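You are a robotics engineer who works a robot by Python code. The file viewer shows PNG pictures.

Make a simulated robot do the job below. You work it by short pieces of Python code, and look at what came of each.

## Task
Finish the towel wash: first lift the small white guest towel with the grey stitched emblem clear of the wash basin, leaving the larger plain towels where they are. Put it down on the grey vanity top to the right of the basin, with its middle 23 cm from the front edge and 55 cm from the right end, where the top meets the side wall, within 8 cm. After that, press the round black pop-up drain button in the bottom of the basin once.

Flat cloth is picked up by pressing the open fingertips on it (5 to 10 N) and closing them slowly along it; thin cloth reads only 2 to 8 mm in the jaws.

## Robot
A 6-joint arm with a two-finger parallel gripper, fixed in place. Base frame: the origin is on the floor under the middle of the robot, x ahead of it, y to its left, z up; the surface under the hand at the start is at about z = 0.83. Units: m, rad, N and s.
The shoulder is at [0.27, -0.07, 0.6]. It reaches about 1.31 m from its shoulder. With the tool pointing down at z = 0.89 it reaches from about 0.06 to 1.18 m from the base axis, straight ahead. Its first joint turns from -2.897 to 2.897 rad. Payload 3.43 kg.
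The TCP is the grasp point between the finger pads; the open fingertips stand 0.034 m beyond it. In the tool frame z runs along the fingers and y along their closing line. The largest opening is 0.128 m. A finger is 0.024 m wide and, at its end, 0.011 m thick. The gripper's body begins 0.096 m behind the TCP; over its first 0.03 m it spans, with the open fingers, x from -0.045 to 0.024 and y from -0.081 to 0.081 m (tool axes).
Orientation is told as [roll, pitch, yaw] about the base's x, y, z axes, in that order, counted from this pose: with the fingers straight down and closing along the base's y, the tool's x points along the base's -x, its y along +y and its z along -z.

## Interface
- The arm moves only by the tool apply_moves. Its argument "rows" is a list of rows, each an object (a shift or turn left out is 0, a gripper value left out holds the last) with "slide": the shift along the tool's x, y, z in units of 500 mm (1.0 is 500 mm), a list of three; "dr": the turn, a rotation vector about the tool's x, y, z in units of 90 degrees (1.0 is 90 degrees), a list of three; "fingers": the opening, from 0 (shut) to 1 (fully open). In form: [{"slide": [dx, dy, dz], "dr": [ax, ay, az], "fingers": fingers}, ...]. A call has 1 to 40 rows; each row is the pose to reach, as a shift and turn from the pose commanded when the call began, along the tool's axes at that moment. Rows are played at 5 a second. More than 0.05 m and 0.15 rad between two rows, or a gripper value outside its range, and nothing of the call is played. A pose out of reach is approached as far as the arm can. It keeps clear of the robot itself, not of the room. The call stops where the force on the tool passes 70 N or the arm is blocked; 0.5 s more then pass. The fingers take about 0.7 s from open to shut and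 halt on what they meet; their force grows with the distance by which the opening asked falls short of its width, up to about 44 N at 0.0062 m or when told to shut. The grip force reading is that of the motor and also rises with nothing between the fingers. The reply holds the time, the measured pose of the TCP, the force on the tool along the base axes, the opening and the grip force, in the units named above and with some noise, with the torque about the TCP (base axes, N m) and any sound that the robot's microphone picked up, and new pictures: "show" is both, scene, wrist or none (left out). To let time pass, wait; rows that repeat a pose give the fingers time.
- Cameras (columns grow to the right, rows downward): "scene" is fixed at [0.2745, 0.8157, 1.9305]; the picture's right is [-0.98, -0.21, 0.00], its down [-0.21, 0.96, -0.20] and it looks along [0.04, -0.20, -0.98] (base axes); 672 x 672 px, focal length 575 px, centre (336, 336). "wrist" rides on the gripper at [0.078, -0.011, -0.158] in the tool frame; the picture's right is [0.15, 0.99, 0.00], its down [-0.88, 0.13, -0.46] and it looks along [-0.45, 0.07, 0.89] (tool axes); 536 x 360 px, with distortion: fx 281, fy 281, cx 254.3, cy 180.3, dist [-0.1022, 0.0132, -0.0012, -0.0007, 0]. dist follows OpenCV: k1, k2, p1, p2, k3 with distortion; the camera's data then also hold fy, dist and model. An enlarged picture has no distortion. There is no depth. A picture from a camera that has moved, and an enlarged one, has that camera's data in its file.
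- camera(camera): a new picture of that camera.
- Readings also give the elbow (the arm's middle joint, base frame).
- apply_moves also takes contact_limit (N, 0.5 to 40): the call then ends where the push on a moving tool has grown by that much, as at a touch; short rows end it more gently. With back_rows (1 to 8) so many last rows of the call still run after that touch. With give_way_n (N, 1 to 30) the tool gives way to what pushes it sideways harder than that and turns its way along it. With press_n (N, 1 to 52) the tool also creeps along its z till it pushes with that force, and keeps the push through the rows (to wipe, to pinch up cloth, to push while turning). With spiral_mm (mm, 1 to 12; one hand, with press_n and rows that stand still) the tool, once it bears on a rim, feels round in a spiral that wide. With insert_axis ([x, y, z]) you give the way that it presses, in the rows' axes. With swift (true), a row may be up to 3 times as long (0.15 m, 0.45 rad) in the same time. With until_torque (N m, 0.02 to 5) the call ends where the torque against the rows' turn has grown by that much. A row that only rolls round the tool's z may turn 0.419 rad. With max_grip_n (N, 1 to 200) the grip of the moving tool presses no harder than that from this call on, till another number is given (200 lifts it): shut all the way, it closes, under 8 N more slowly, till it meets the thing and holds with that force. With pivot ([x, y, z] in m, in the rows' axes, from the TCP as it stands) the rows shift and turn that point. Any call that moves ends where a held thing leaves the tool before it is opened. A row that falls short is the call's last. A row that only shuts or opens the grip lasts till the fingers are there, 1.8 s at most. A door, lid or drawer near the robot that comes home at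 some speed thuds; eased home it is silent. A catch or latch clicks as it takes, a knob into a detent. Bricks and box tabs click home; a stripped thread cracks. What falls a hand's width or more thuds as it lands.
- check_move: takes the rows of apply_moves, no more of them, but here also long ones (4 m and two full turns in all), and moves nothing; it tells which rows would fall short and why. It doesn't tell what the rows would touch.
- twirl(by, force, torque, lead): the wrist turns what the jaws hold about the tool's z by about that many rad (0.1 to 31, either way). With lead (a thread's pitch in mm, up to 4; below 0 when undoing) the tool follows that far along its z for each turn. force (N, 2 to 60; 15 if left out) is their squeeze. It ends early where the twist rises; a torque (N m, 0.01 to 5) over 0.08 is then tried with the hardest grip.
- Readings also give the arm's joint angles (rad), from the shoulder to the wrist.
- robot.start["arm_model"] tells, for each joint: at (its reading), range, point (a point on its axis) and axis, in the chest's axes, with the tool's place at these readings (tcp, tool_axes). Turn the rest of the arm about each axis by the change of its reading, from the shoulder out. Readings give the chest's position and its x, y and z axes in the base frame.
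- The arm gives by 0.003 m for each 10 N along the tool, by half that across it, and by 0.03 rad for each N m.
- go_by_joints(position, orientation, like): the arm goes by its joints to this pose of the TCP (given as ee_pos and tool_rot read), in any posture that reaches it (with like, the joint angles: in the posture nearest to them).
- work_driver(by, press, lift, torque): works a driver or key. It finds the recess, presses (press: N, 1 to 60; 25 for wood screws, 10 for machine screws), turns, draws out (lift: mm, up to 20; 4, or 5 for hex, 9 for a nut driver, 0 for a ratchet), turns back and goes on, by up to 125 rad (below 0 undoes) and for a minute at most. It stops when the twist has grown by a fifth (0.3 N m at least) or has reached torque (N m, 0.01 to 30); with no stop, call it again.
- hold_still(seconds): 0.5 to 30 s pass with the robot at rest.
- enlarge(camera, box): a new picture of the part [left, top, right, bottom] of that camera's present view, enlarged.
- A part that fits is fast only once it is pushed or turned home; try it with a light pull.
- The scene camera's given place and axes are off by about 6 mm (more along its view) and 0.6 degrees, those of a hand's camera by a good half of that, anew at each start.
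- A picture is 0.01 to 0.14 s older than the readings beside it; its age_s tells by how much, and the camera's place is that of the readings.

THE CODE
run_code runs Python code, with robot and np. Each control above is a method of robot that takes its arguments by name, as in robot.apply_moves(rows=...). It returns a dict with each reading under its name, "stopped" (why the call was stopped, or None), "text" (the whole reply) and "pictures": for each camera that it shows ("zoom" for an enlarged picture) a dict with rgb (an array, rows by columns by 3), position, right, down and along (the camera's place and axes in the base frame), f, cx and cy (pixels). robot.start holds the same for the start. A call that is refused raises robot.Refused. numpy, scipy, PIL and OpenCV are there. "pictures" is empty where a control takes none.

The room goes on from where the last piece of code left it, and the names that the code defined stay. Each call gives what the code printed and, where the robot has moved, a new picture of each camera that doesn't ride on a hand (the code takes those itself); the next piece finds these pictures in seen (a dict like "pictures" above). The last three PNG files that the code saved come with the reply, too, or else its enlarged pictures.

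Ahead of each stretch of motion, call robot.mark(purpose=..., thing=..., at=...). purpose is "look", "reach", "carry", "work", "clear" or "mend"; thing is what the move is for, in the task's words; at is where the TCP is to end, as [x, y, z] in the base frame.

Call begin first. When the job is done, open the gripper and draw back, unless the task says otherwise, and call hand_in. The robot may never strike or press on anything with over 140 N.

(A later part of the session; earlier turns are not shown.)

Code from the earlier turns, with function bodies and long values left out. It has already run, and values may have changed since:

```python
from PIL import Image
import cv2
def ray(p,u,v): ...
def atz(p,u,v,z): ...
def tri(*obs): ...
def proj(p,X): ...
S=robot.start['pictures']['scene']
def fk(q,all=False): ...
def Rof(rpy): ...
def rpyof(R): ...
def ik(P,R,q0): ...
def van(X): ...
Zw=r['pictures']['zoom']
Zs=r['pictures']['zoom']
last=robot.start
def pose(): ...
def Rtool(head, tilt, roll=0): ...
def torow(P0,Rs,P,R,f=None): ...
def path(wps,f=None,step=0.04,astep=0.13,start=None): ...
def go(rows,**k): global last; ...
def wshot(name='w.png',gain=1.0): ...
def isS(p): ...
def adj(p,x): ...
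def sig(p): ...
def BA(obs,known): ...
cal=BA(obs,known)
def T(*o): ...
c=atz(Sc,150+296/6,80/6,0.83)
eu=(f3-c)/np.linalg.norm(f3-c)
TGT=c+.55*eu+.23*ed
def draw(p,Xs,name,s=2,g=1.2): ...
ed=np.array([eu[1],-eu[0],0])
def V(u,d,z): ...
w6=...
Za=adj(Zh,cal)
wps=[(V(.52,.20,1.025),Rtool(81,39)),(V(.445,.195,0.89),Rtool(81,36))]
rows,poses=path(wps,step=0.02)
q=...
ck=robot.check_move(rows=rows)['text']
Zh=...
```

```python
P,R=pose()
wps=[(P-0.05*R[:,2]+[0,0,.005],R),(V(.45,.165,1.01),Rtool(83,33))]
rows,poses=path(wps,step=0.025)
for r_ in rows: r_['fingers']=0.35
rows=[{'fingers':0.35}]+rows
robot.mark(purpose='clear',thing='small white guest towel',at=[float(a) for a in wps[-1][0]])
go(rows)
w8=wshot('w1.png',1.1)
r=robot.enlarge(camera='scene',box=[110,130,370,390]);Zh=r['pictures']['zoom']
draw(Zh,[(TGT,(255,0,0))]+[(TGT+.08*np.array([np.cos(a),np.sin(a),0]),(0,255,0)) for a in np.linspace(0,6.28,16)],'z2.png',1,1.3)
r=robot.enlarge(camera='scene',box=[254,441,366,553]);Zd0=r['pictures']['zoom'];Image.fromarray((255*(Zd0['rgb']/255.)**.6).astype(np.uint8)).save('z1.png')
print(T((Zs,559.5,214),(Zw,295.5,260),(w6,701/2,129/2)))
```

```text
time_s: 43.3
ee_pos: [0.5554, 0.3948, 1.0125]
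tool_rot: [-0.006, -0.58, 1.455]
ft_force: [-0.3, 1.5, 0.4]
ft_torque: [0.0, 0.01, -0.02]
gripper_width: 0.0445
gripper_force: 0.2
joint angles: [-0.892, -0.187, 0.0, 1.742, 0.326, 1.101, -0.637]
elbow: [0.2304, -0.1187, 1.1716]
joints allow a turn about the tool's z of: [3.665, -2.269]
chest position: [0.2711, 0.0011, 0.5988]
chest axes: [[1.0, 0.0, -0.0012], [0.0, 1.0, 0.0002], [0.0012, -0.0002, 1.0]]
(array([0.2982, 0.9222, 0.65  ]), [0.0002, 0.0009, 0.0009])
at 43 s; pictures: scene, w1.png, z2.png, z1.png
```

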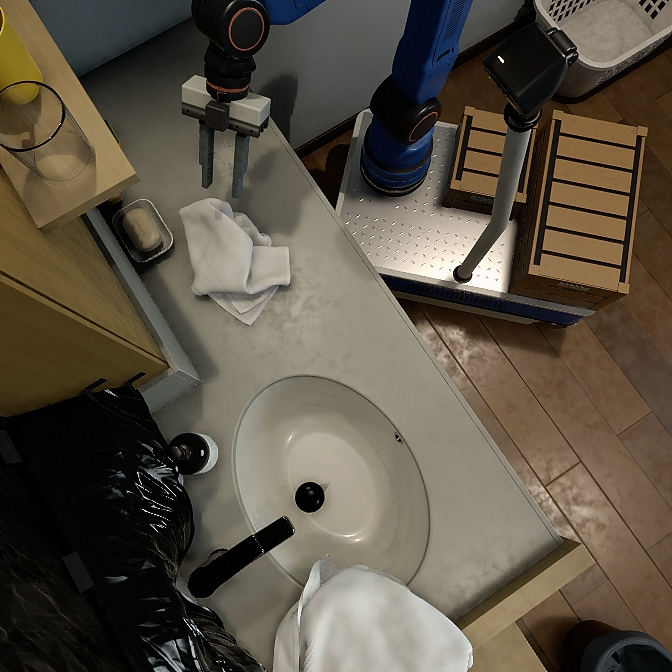

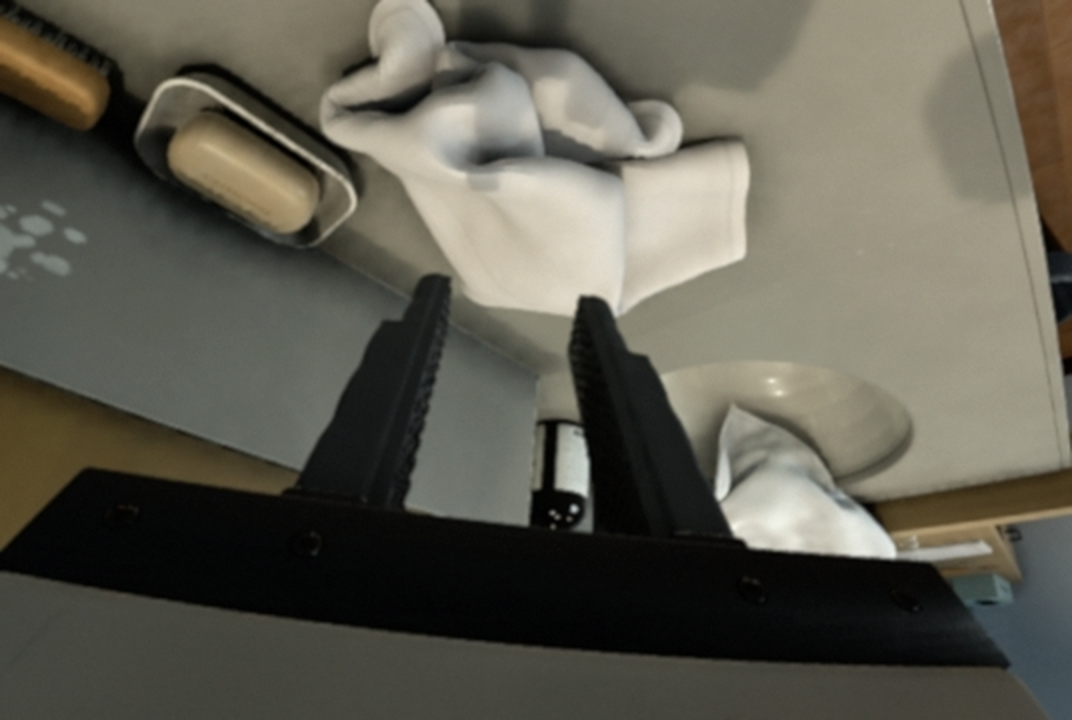

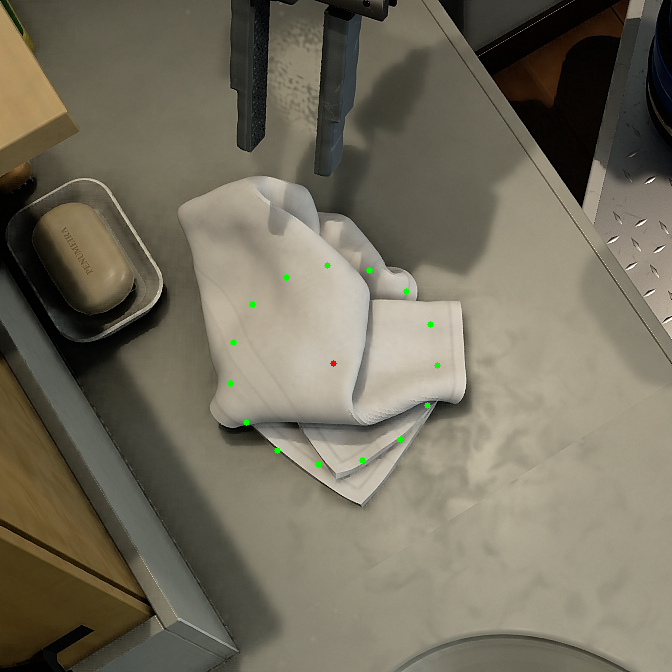

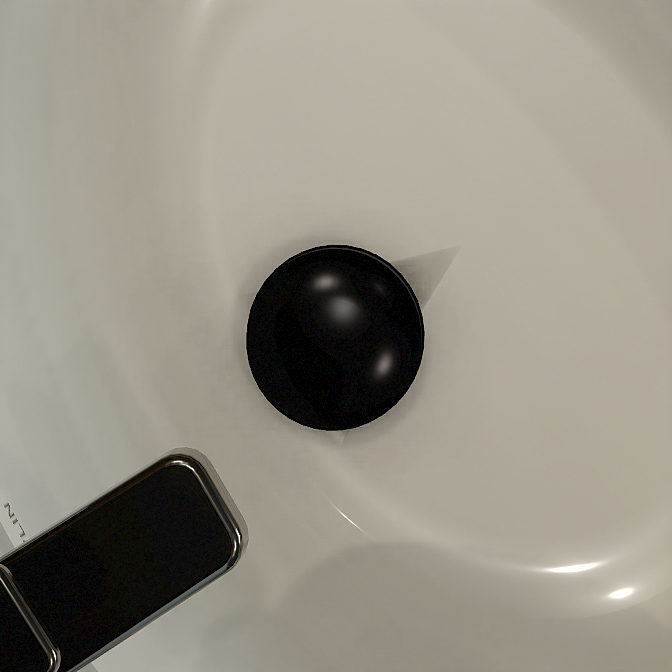

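```python
poly=np.array([(178,212),(255,177),(305,187),(320,212),(350,216),(385,267),(412,272),(417,300),(462,302),(466,398),(437,403),(362,505),(255,424),(215,422),(218,380)],np.float32)
m=cv2.moments(poly);print('towel middle',van(atz(adj(Zh,cal),m['m10']/m['m00'],m['m01']/m['m00'],.85)))
Rp=Rtool(88,26)
off=Rp@np.array([.011,0,.034])
D=np.array([0.298,0.922,0.66])
pre=D+[0,0,.04]-off
for P in (pre,D-off-[0,0,.015]):
    q,e=ik(P,Rp,[-1.6,.7,0,1,0,1,0]);print(P,q,e,fk(q,True)[2][3:6],'cam',P+Rp@[.078,-.011,-.158])
wps=[((0.38,0.66,1.02),Rtool(86,30)),((0.30,0.84,0.93),Rp),((0.297,0.895,0.81),Rp),(pre,Rp)]
rows,poses=path(wps,step=0.035)
for i,r_ in enumerate(rows): r_['fingers']=float(max(0,0.35-0.05*(i+1)))
for P,R in poses[::2]: print(P,van(P),'cam',P+R@[.078,-.011,-.158])
ck=robot.check_move(rows=rows)['text'];print(len(rows),ck)
if 'every row is in reach' in ck:
    robot.mark(purpose='reach',thing='round black pop-up drain button',at=[float(a) for a in pre])
    go(rows)
    w9=wshot('w1.png',1.1)
    draw(w9,[(D,(255,0,0)),(D-[0,0,.01],(0,255,0))],'w1.png')
```

```text
towel middle [0.529  0.2277 0.85  ]
[0.2978 0.917  0.7354] [-1.5429  0.6727  0.      1.1114 -0.0041  0.9037  0.0092] 1.1404092196583815e-14 [[0.2806 0.3212 1.0204]
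 [0.2851 0.4831 1.0312]
 [0.294  0.8071 0.961 ]] cam [0.304  0.7773 0.8432]
[0.2978 0.917  0.6804] [-1.5429  0.6923  0.      1.1898 -0.0044  0.8057  0.0098] 8.361610959585489e-11 [[0.2809 0.3294 1.0126]
 [0.2853 0.4915 1.0076]
 [0.294  0.8071 0.906 ]] cam [0.304  0.7773 0.7882]
[0.5492 0.4027 1.0132] [0.4572 0.1647 1.0132] cam [0.5419 0.2508 1.1029]
[0.5189 0.4423 1.0158] [0.5066 0.1717 1.0158] cam [0.5128 0.2911 1.1068]
[0.4791 0.4977 1.0183] [0.5739 0.1832 1.0183] cam [0.4747 0.3476 1.111 ]
[0.4422 0.5531 1.0195] [0.6389 0.1967 1.0195] cam [0.4396 0.404  1.114 ]
[0.4085 0.6084 1.0199] [0.7018 0.2125 1.0199] cam [0.4077 0.4604 1.1162]
[0.3781 0.6637 1.0199] [0.7623 0.2305 1.0199] cam [0.3789 0.5169 1.118 ]
[0.3466 0.7234 1.0066] [0.8266 0.2509 1.0066] cam [0.3491 0.5787 1.1078]
[0.3176 0.7833 0.9762] [0.8893 0.2733 0.9762] cam [0.3218 0.6408 1.0804]
[0.301  0.8325 0.9377] [0.9357 0.2967 0.9377] cam [0.3068 0.6924 1.0449]
[0.2982 0.8657 0.8879] [0.961  0.3183 0.8879] cam [0.3043 0.726  0.9957]
[0.297  0.8909 0.8218] [0.9795 0.3355 0.8218] cam [0.3032 0.7512 0.9296]
[0.2973 0.9098 0.763 ] [0.9926 0.3492 0.763 ] cam [0.3034 0.7702 0.8709]
[0.2978 0.917  0.7354] [0.9972 0.3546 0.7354] cam [0.304  0.7773 0.8432]
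25 every row is in reach
time_s: 49.3
ee_pos: [0.2958, 0.918, 0.7318]
tool_rot: [-0.001, -0.448, 1.538]
ft_force: [-0.4, -0.2, -0.6]
ft_torque: [-0.02, 0.0, -0.03]
gripper_width: 0.0001
gripper_force: 34.1
joint angles: [-1.546, 0.672, 0.0, 1.108, -0.007, 0.909, 0.012]
elbow: [0.2783, 0.323, 1.02]
joints allow a turn about the tool's z of: [2.967, -2.967]
chest position: [0.2708, 0.0022, 0.598]
chest axes: [[1.0, 0.0, -0.0011], [0.0, 1.0, -0.0022], [0.0011, 0.0022, 1.0]]
at 49 s; pictures: scene, w1.png
```

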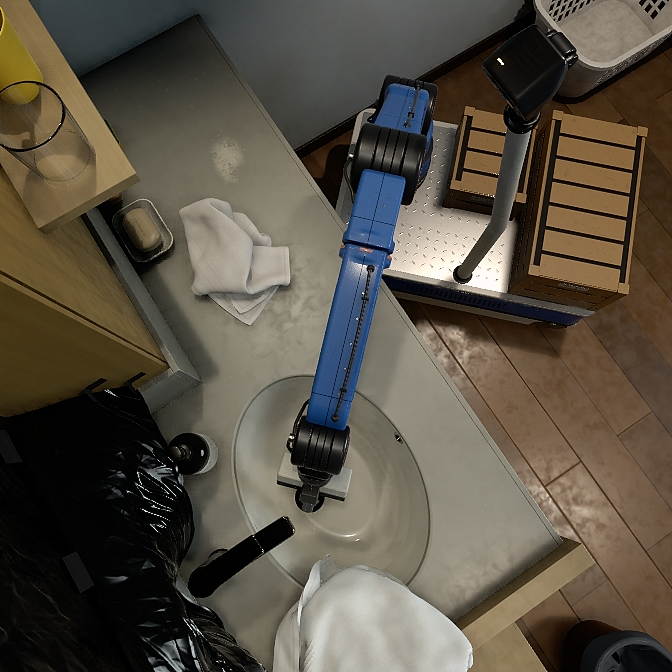

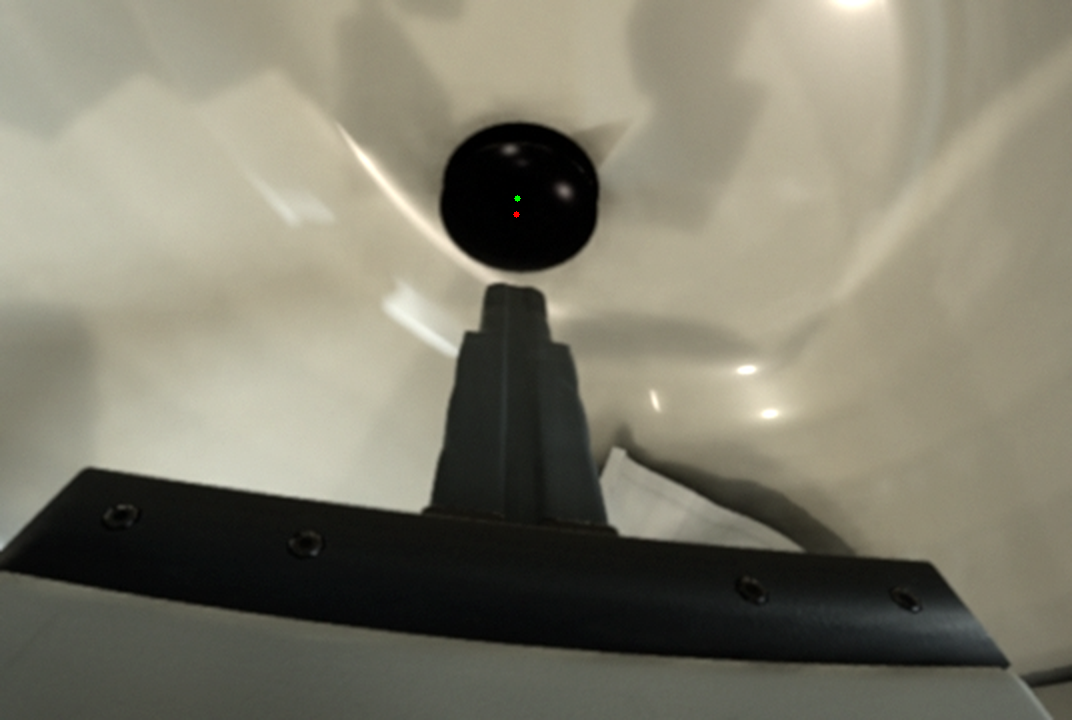

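```python
def zshot(box,name):
    p=robot.enlarge(camera='wrist',box=box)['pictures']['zoom']
    Image.fromarray((255*(p['rgb']/255.)**.5).astype(np.uint8)).resize((p['rgb'].shape[1]*2,p['rgb'].shape[0]*2),Image.LANCZOS).save(name);return p
Zb=zshot([185,50,335,150],'z0.png')
Ppre,Rpre=pose()
end=np.array([0.297,0.922,0.634])-off
zs=[0.008,0.016,0.023,0.028]+list(np.arange(0.031,Ppre[2]-end[2],0.002))
rows=[torow(Ppre,Rpre,np.array([end[0],end[1],Ppre[2]-d]),Rpre) for d in zs]
robot.mark(purpose='work',thing='round black pop-up drain button',at=[float(a) for a in end+[0,0,.012]])
go(rows,contact_limit=25)
P,R=pose();print('edge',P+R@[.012,0,.034])
Zp=zshot([170,80,350,200],'z1.png')
```

```text
time_s: 53.5
ee_pos: [0.2988, 0.9164, 0.6972]
tool_rot: [-0.008, -0.465, 1.535]
ft_force: [2.5, 2.0, 6.7]
ft_torque: [0.08, -0.07, -0.01]
gripper_width: 0.0001
gripper_force: 34.2
joint angles: [-1.545, 0.674, 0.0, 1.183, -0.014, 0.817, 0.016]
elbow: [0.2785, 0.3245, 1.0199]
joints allow a turn about the tool's z of: [2.967, -2.967]
chest position: [0.2707, 0.002, 0.598]
chest axes: [[1.0, 0.0001, -0.0011], [-0.0001, 1.0, -0.0019], [0.0011, 0.0019, 1.0]]
heard: click
stopped in row 17: the force on the tool changed by as much as was asked; the commanded pose now lies on the row's line, as far along as the tool got
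edge [0.2992 0.9209 0.6614]
at 54 s; pictures: scene, z0.png, z1.png
```

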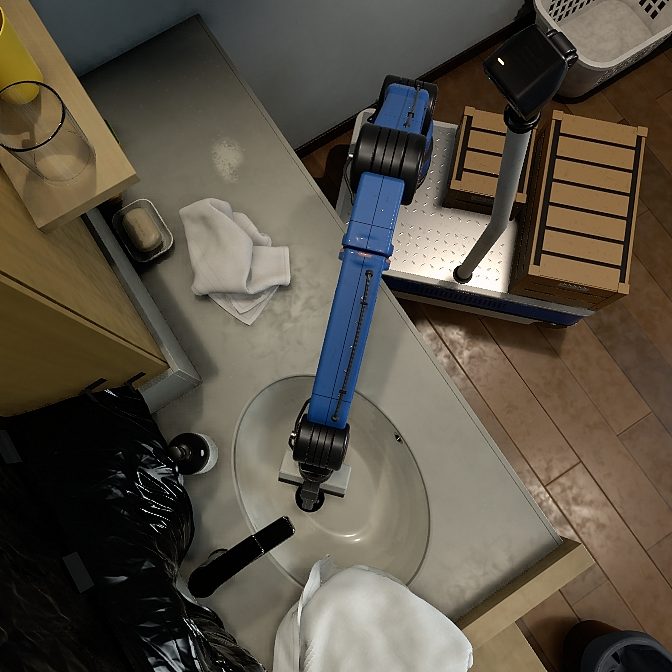

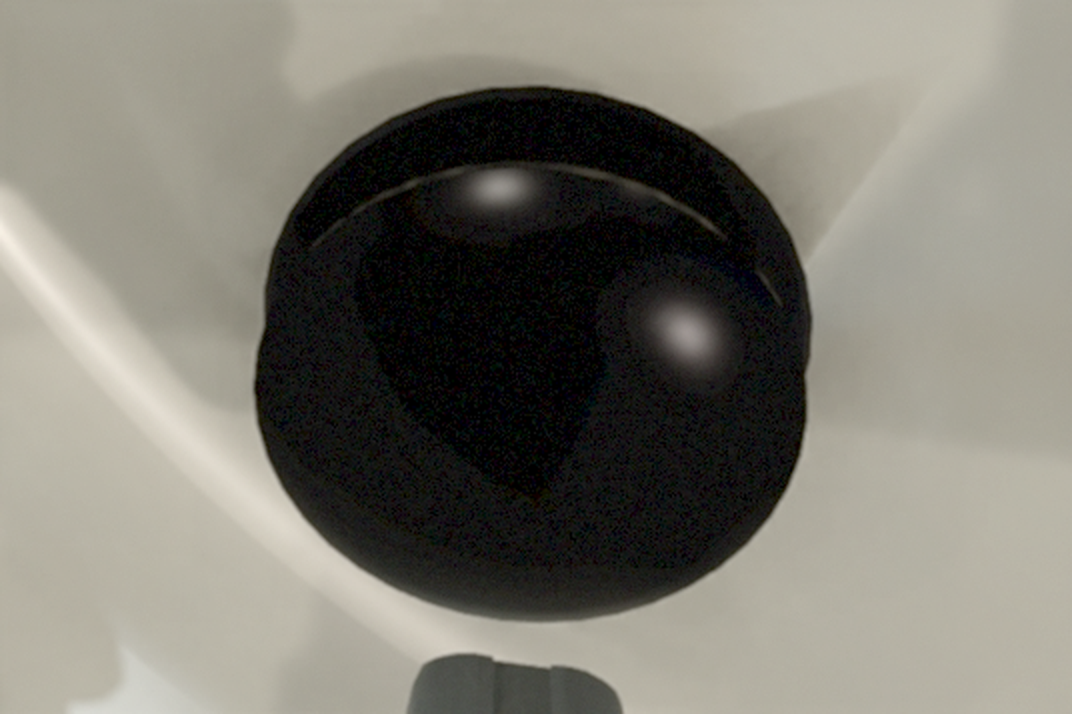

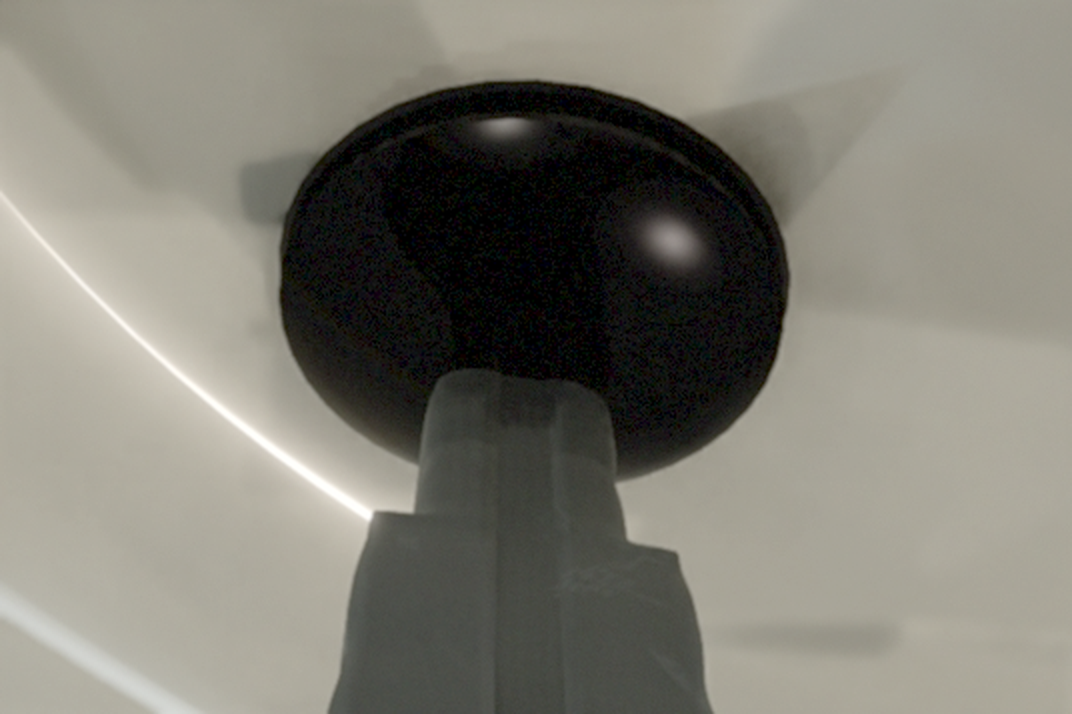

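```python
P,R=pose()
wps=[(P+[0,-.004,.045],Rp),((0.293,0.86,0.87),Rp),((0.28,0.76,1.02),Rp)]
rows,poses=path(wps,step=0.03)
for r_,(Pp,_) in zip(rows,poses): r_['fingers']=float(np.clip((Pp[2]-0.78)/0.22,0,1))
robot.mark(purpose='clear',thing='round black pop-up drain button',at=[0.28,0.76,1.02])
go(rows)
w10=wshot('w1.png',1.1)
u,v=proj(adj(w10,cal),[0.298,0.922,0.65]);print(u,v)
Ze=zshot([int(u-45),max(0,int(v-30)),int(u+45),max(0,int(v-30))+60],'z0.png')
Sn=robot.camera(camera='scene')['pictures']['scene']
Image.fromarray(np.hstack([S['rgb'],Sn['rgb']])).save('z1.png')
```

```text
time_s: 57.1
ee_pos: [0.2834, 0.7628, 1.0176]
tool_rot: [0.009, -0.442, 1.54]
ft_force: [0.4, 1.0, 0.1]
ft_torque: [0.03, -0.02, -0.03]
gripper_width: 0.1279
gripper_force: 0.0
joint angles: [-1.555, 0.377, 0.0, 1.012, 0.002, 1.307, 0.012]
elbow: [0.272, 0.1819, 1.1142]
joints allow a turn about the tool's z of: [2.967, -2.967]
chest position: [0.2708, 0.0018, 0.598]
chest axes: [[1.0, 0.0, -0.0011], [0.0, 1.0, -0.0014], [0.0011, 0.0014, 1.0]]
250.4454257278524 74.8702521664432
at 57 s; pictures: scene, w1.png, z0.png, z1.png
```

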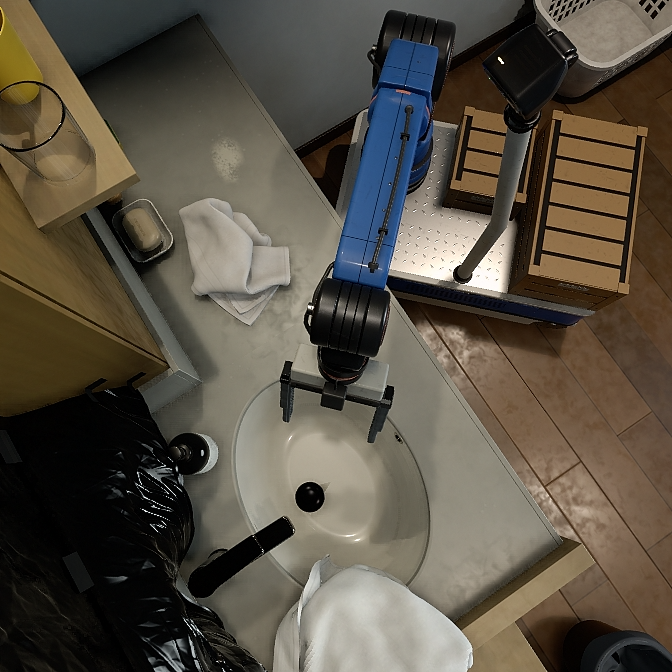

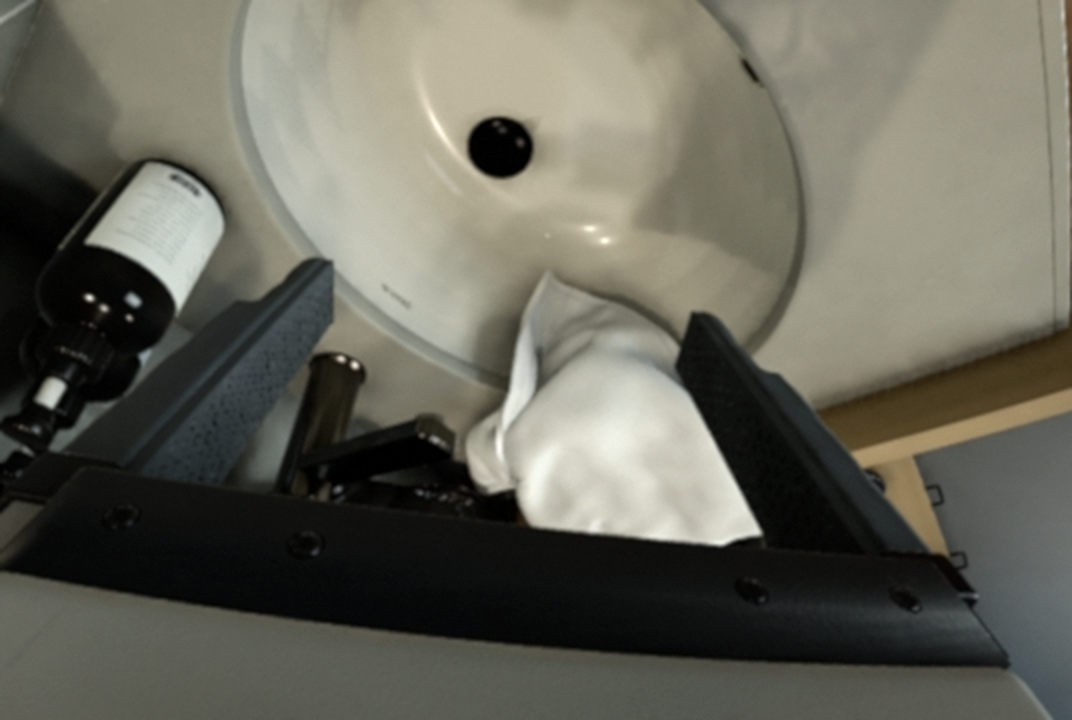

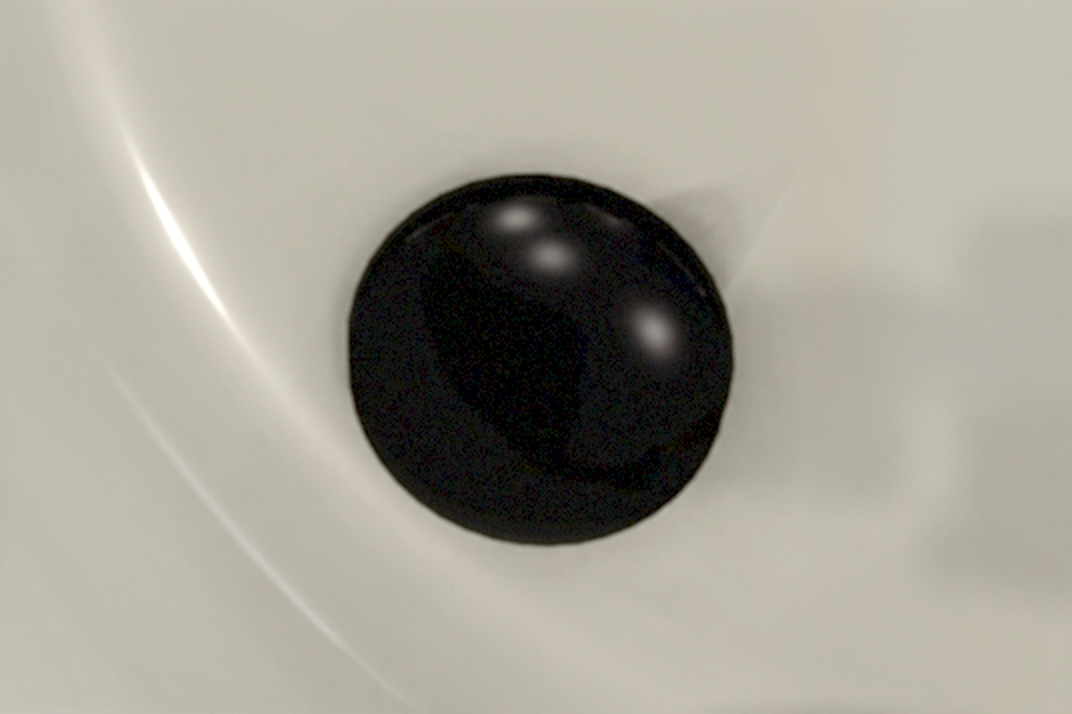

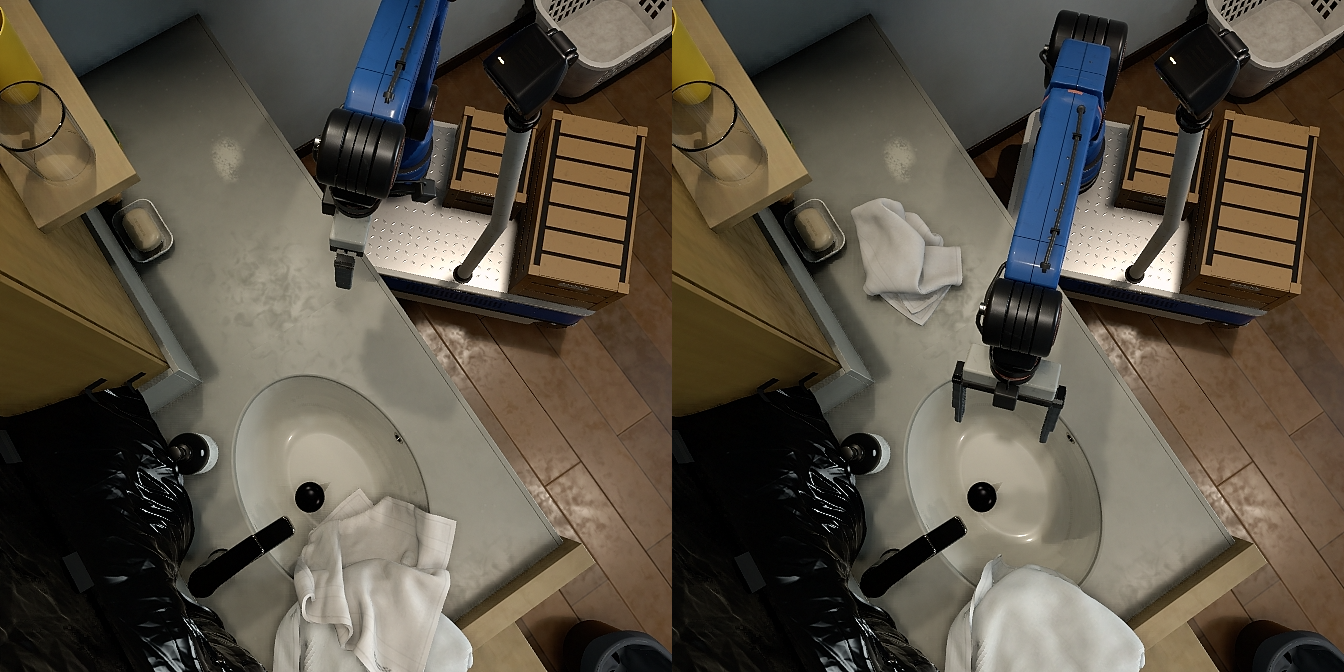

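Request:
hand_in()

```text
Handed in.
```

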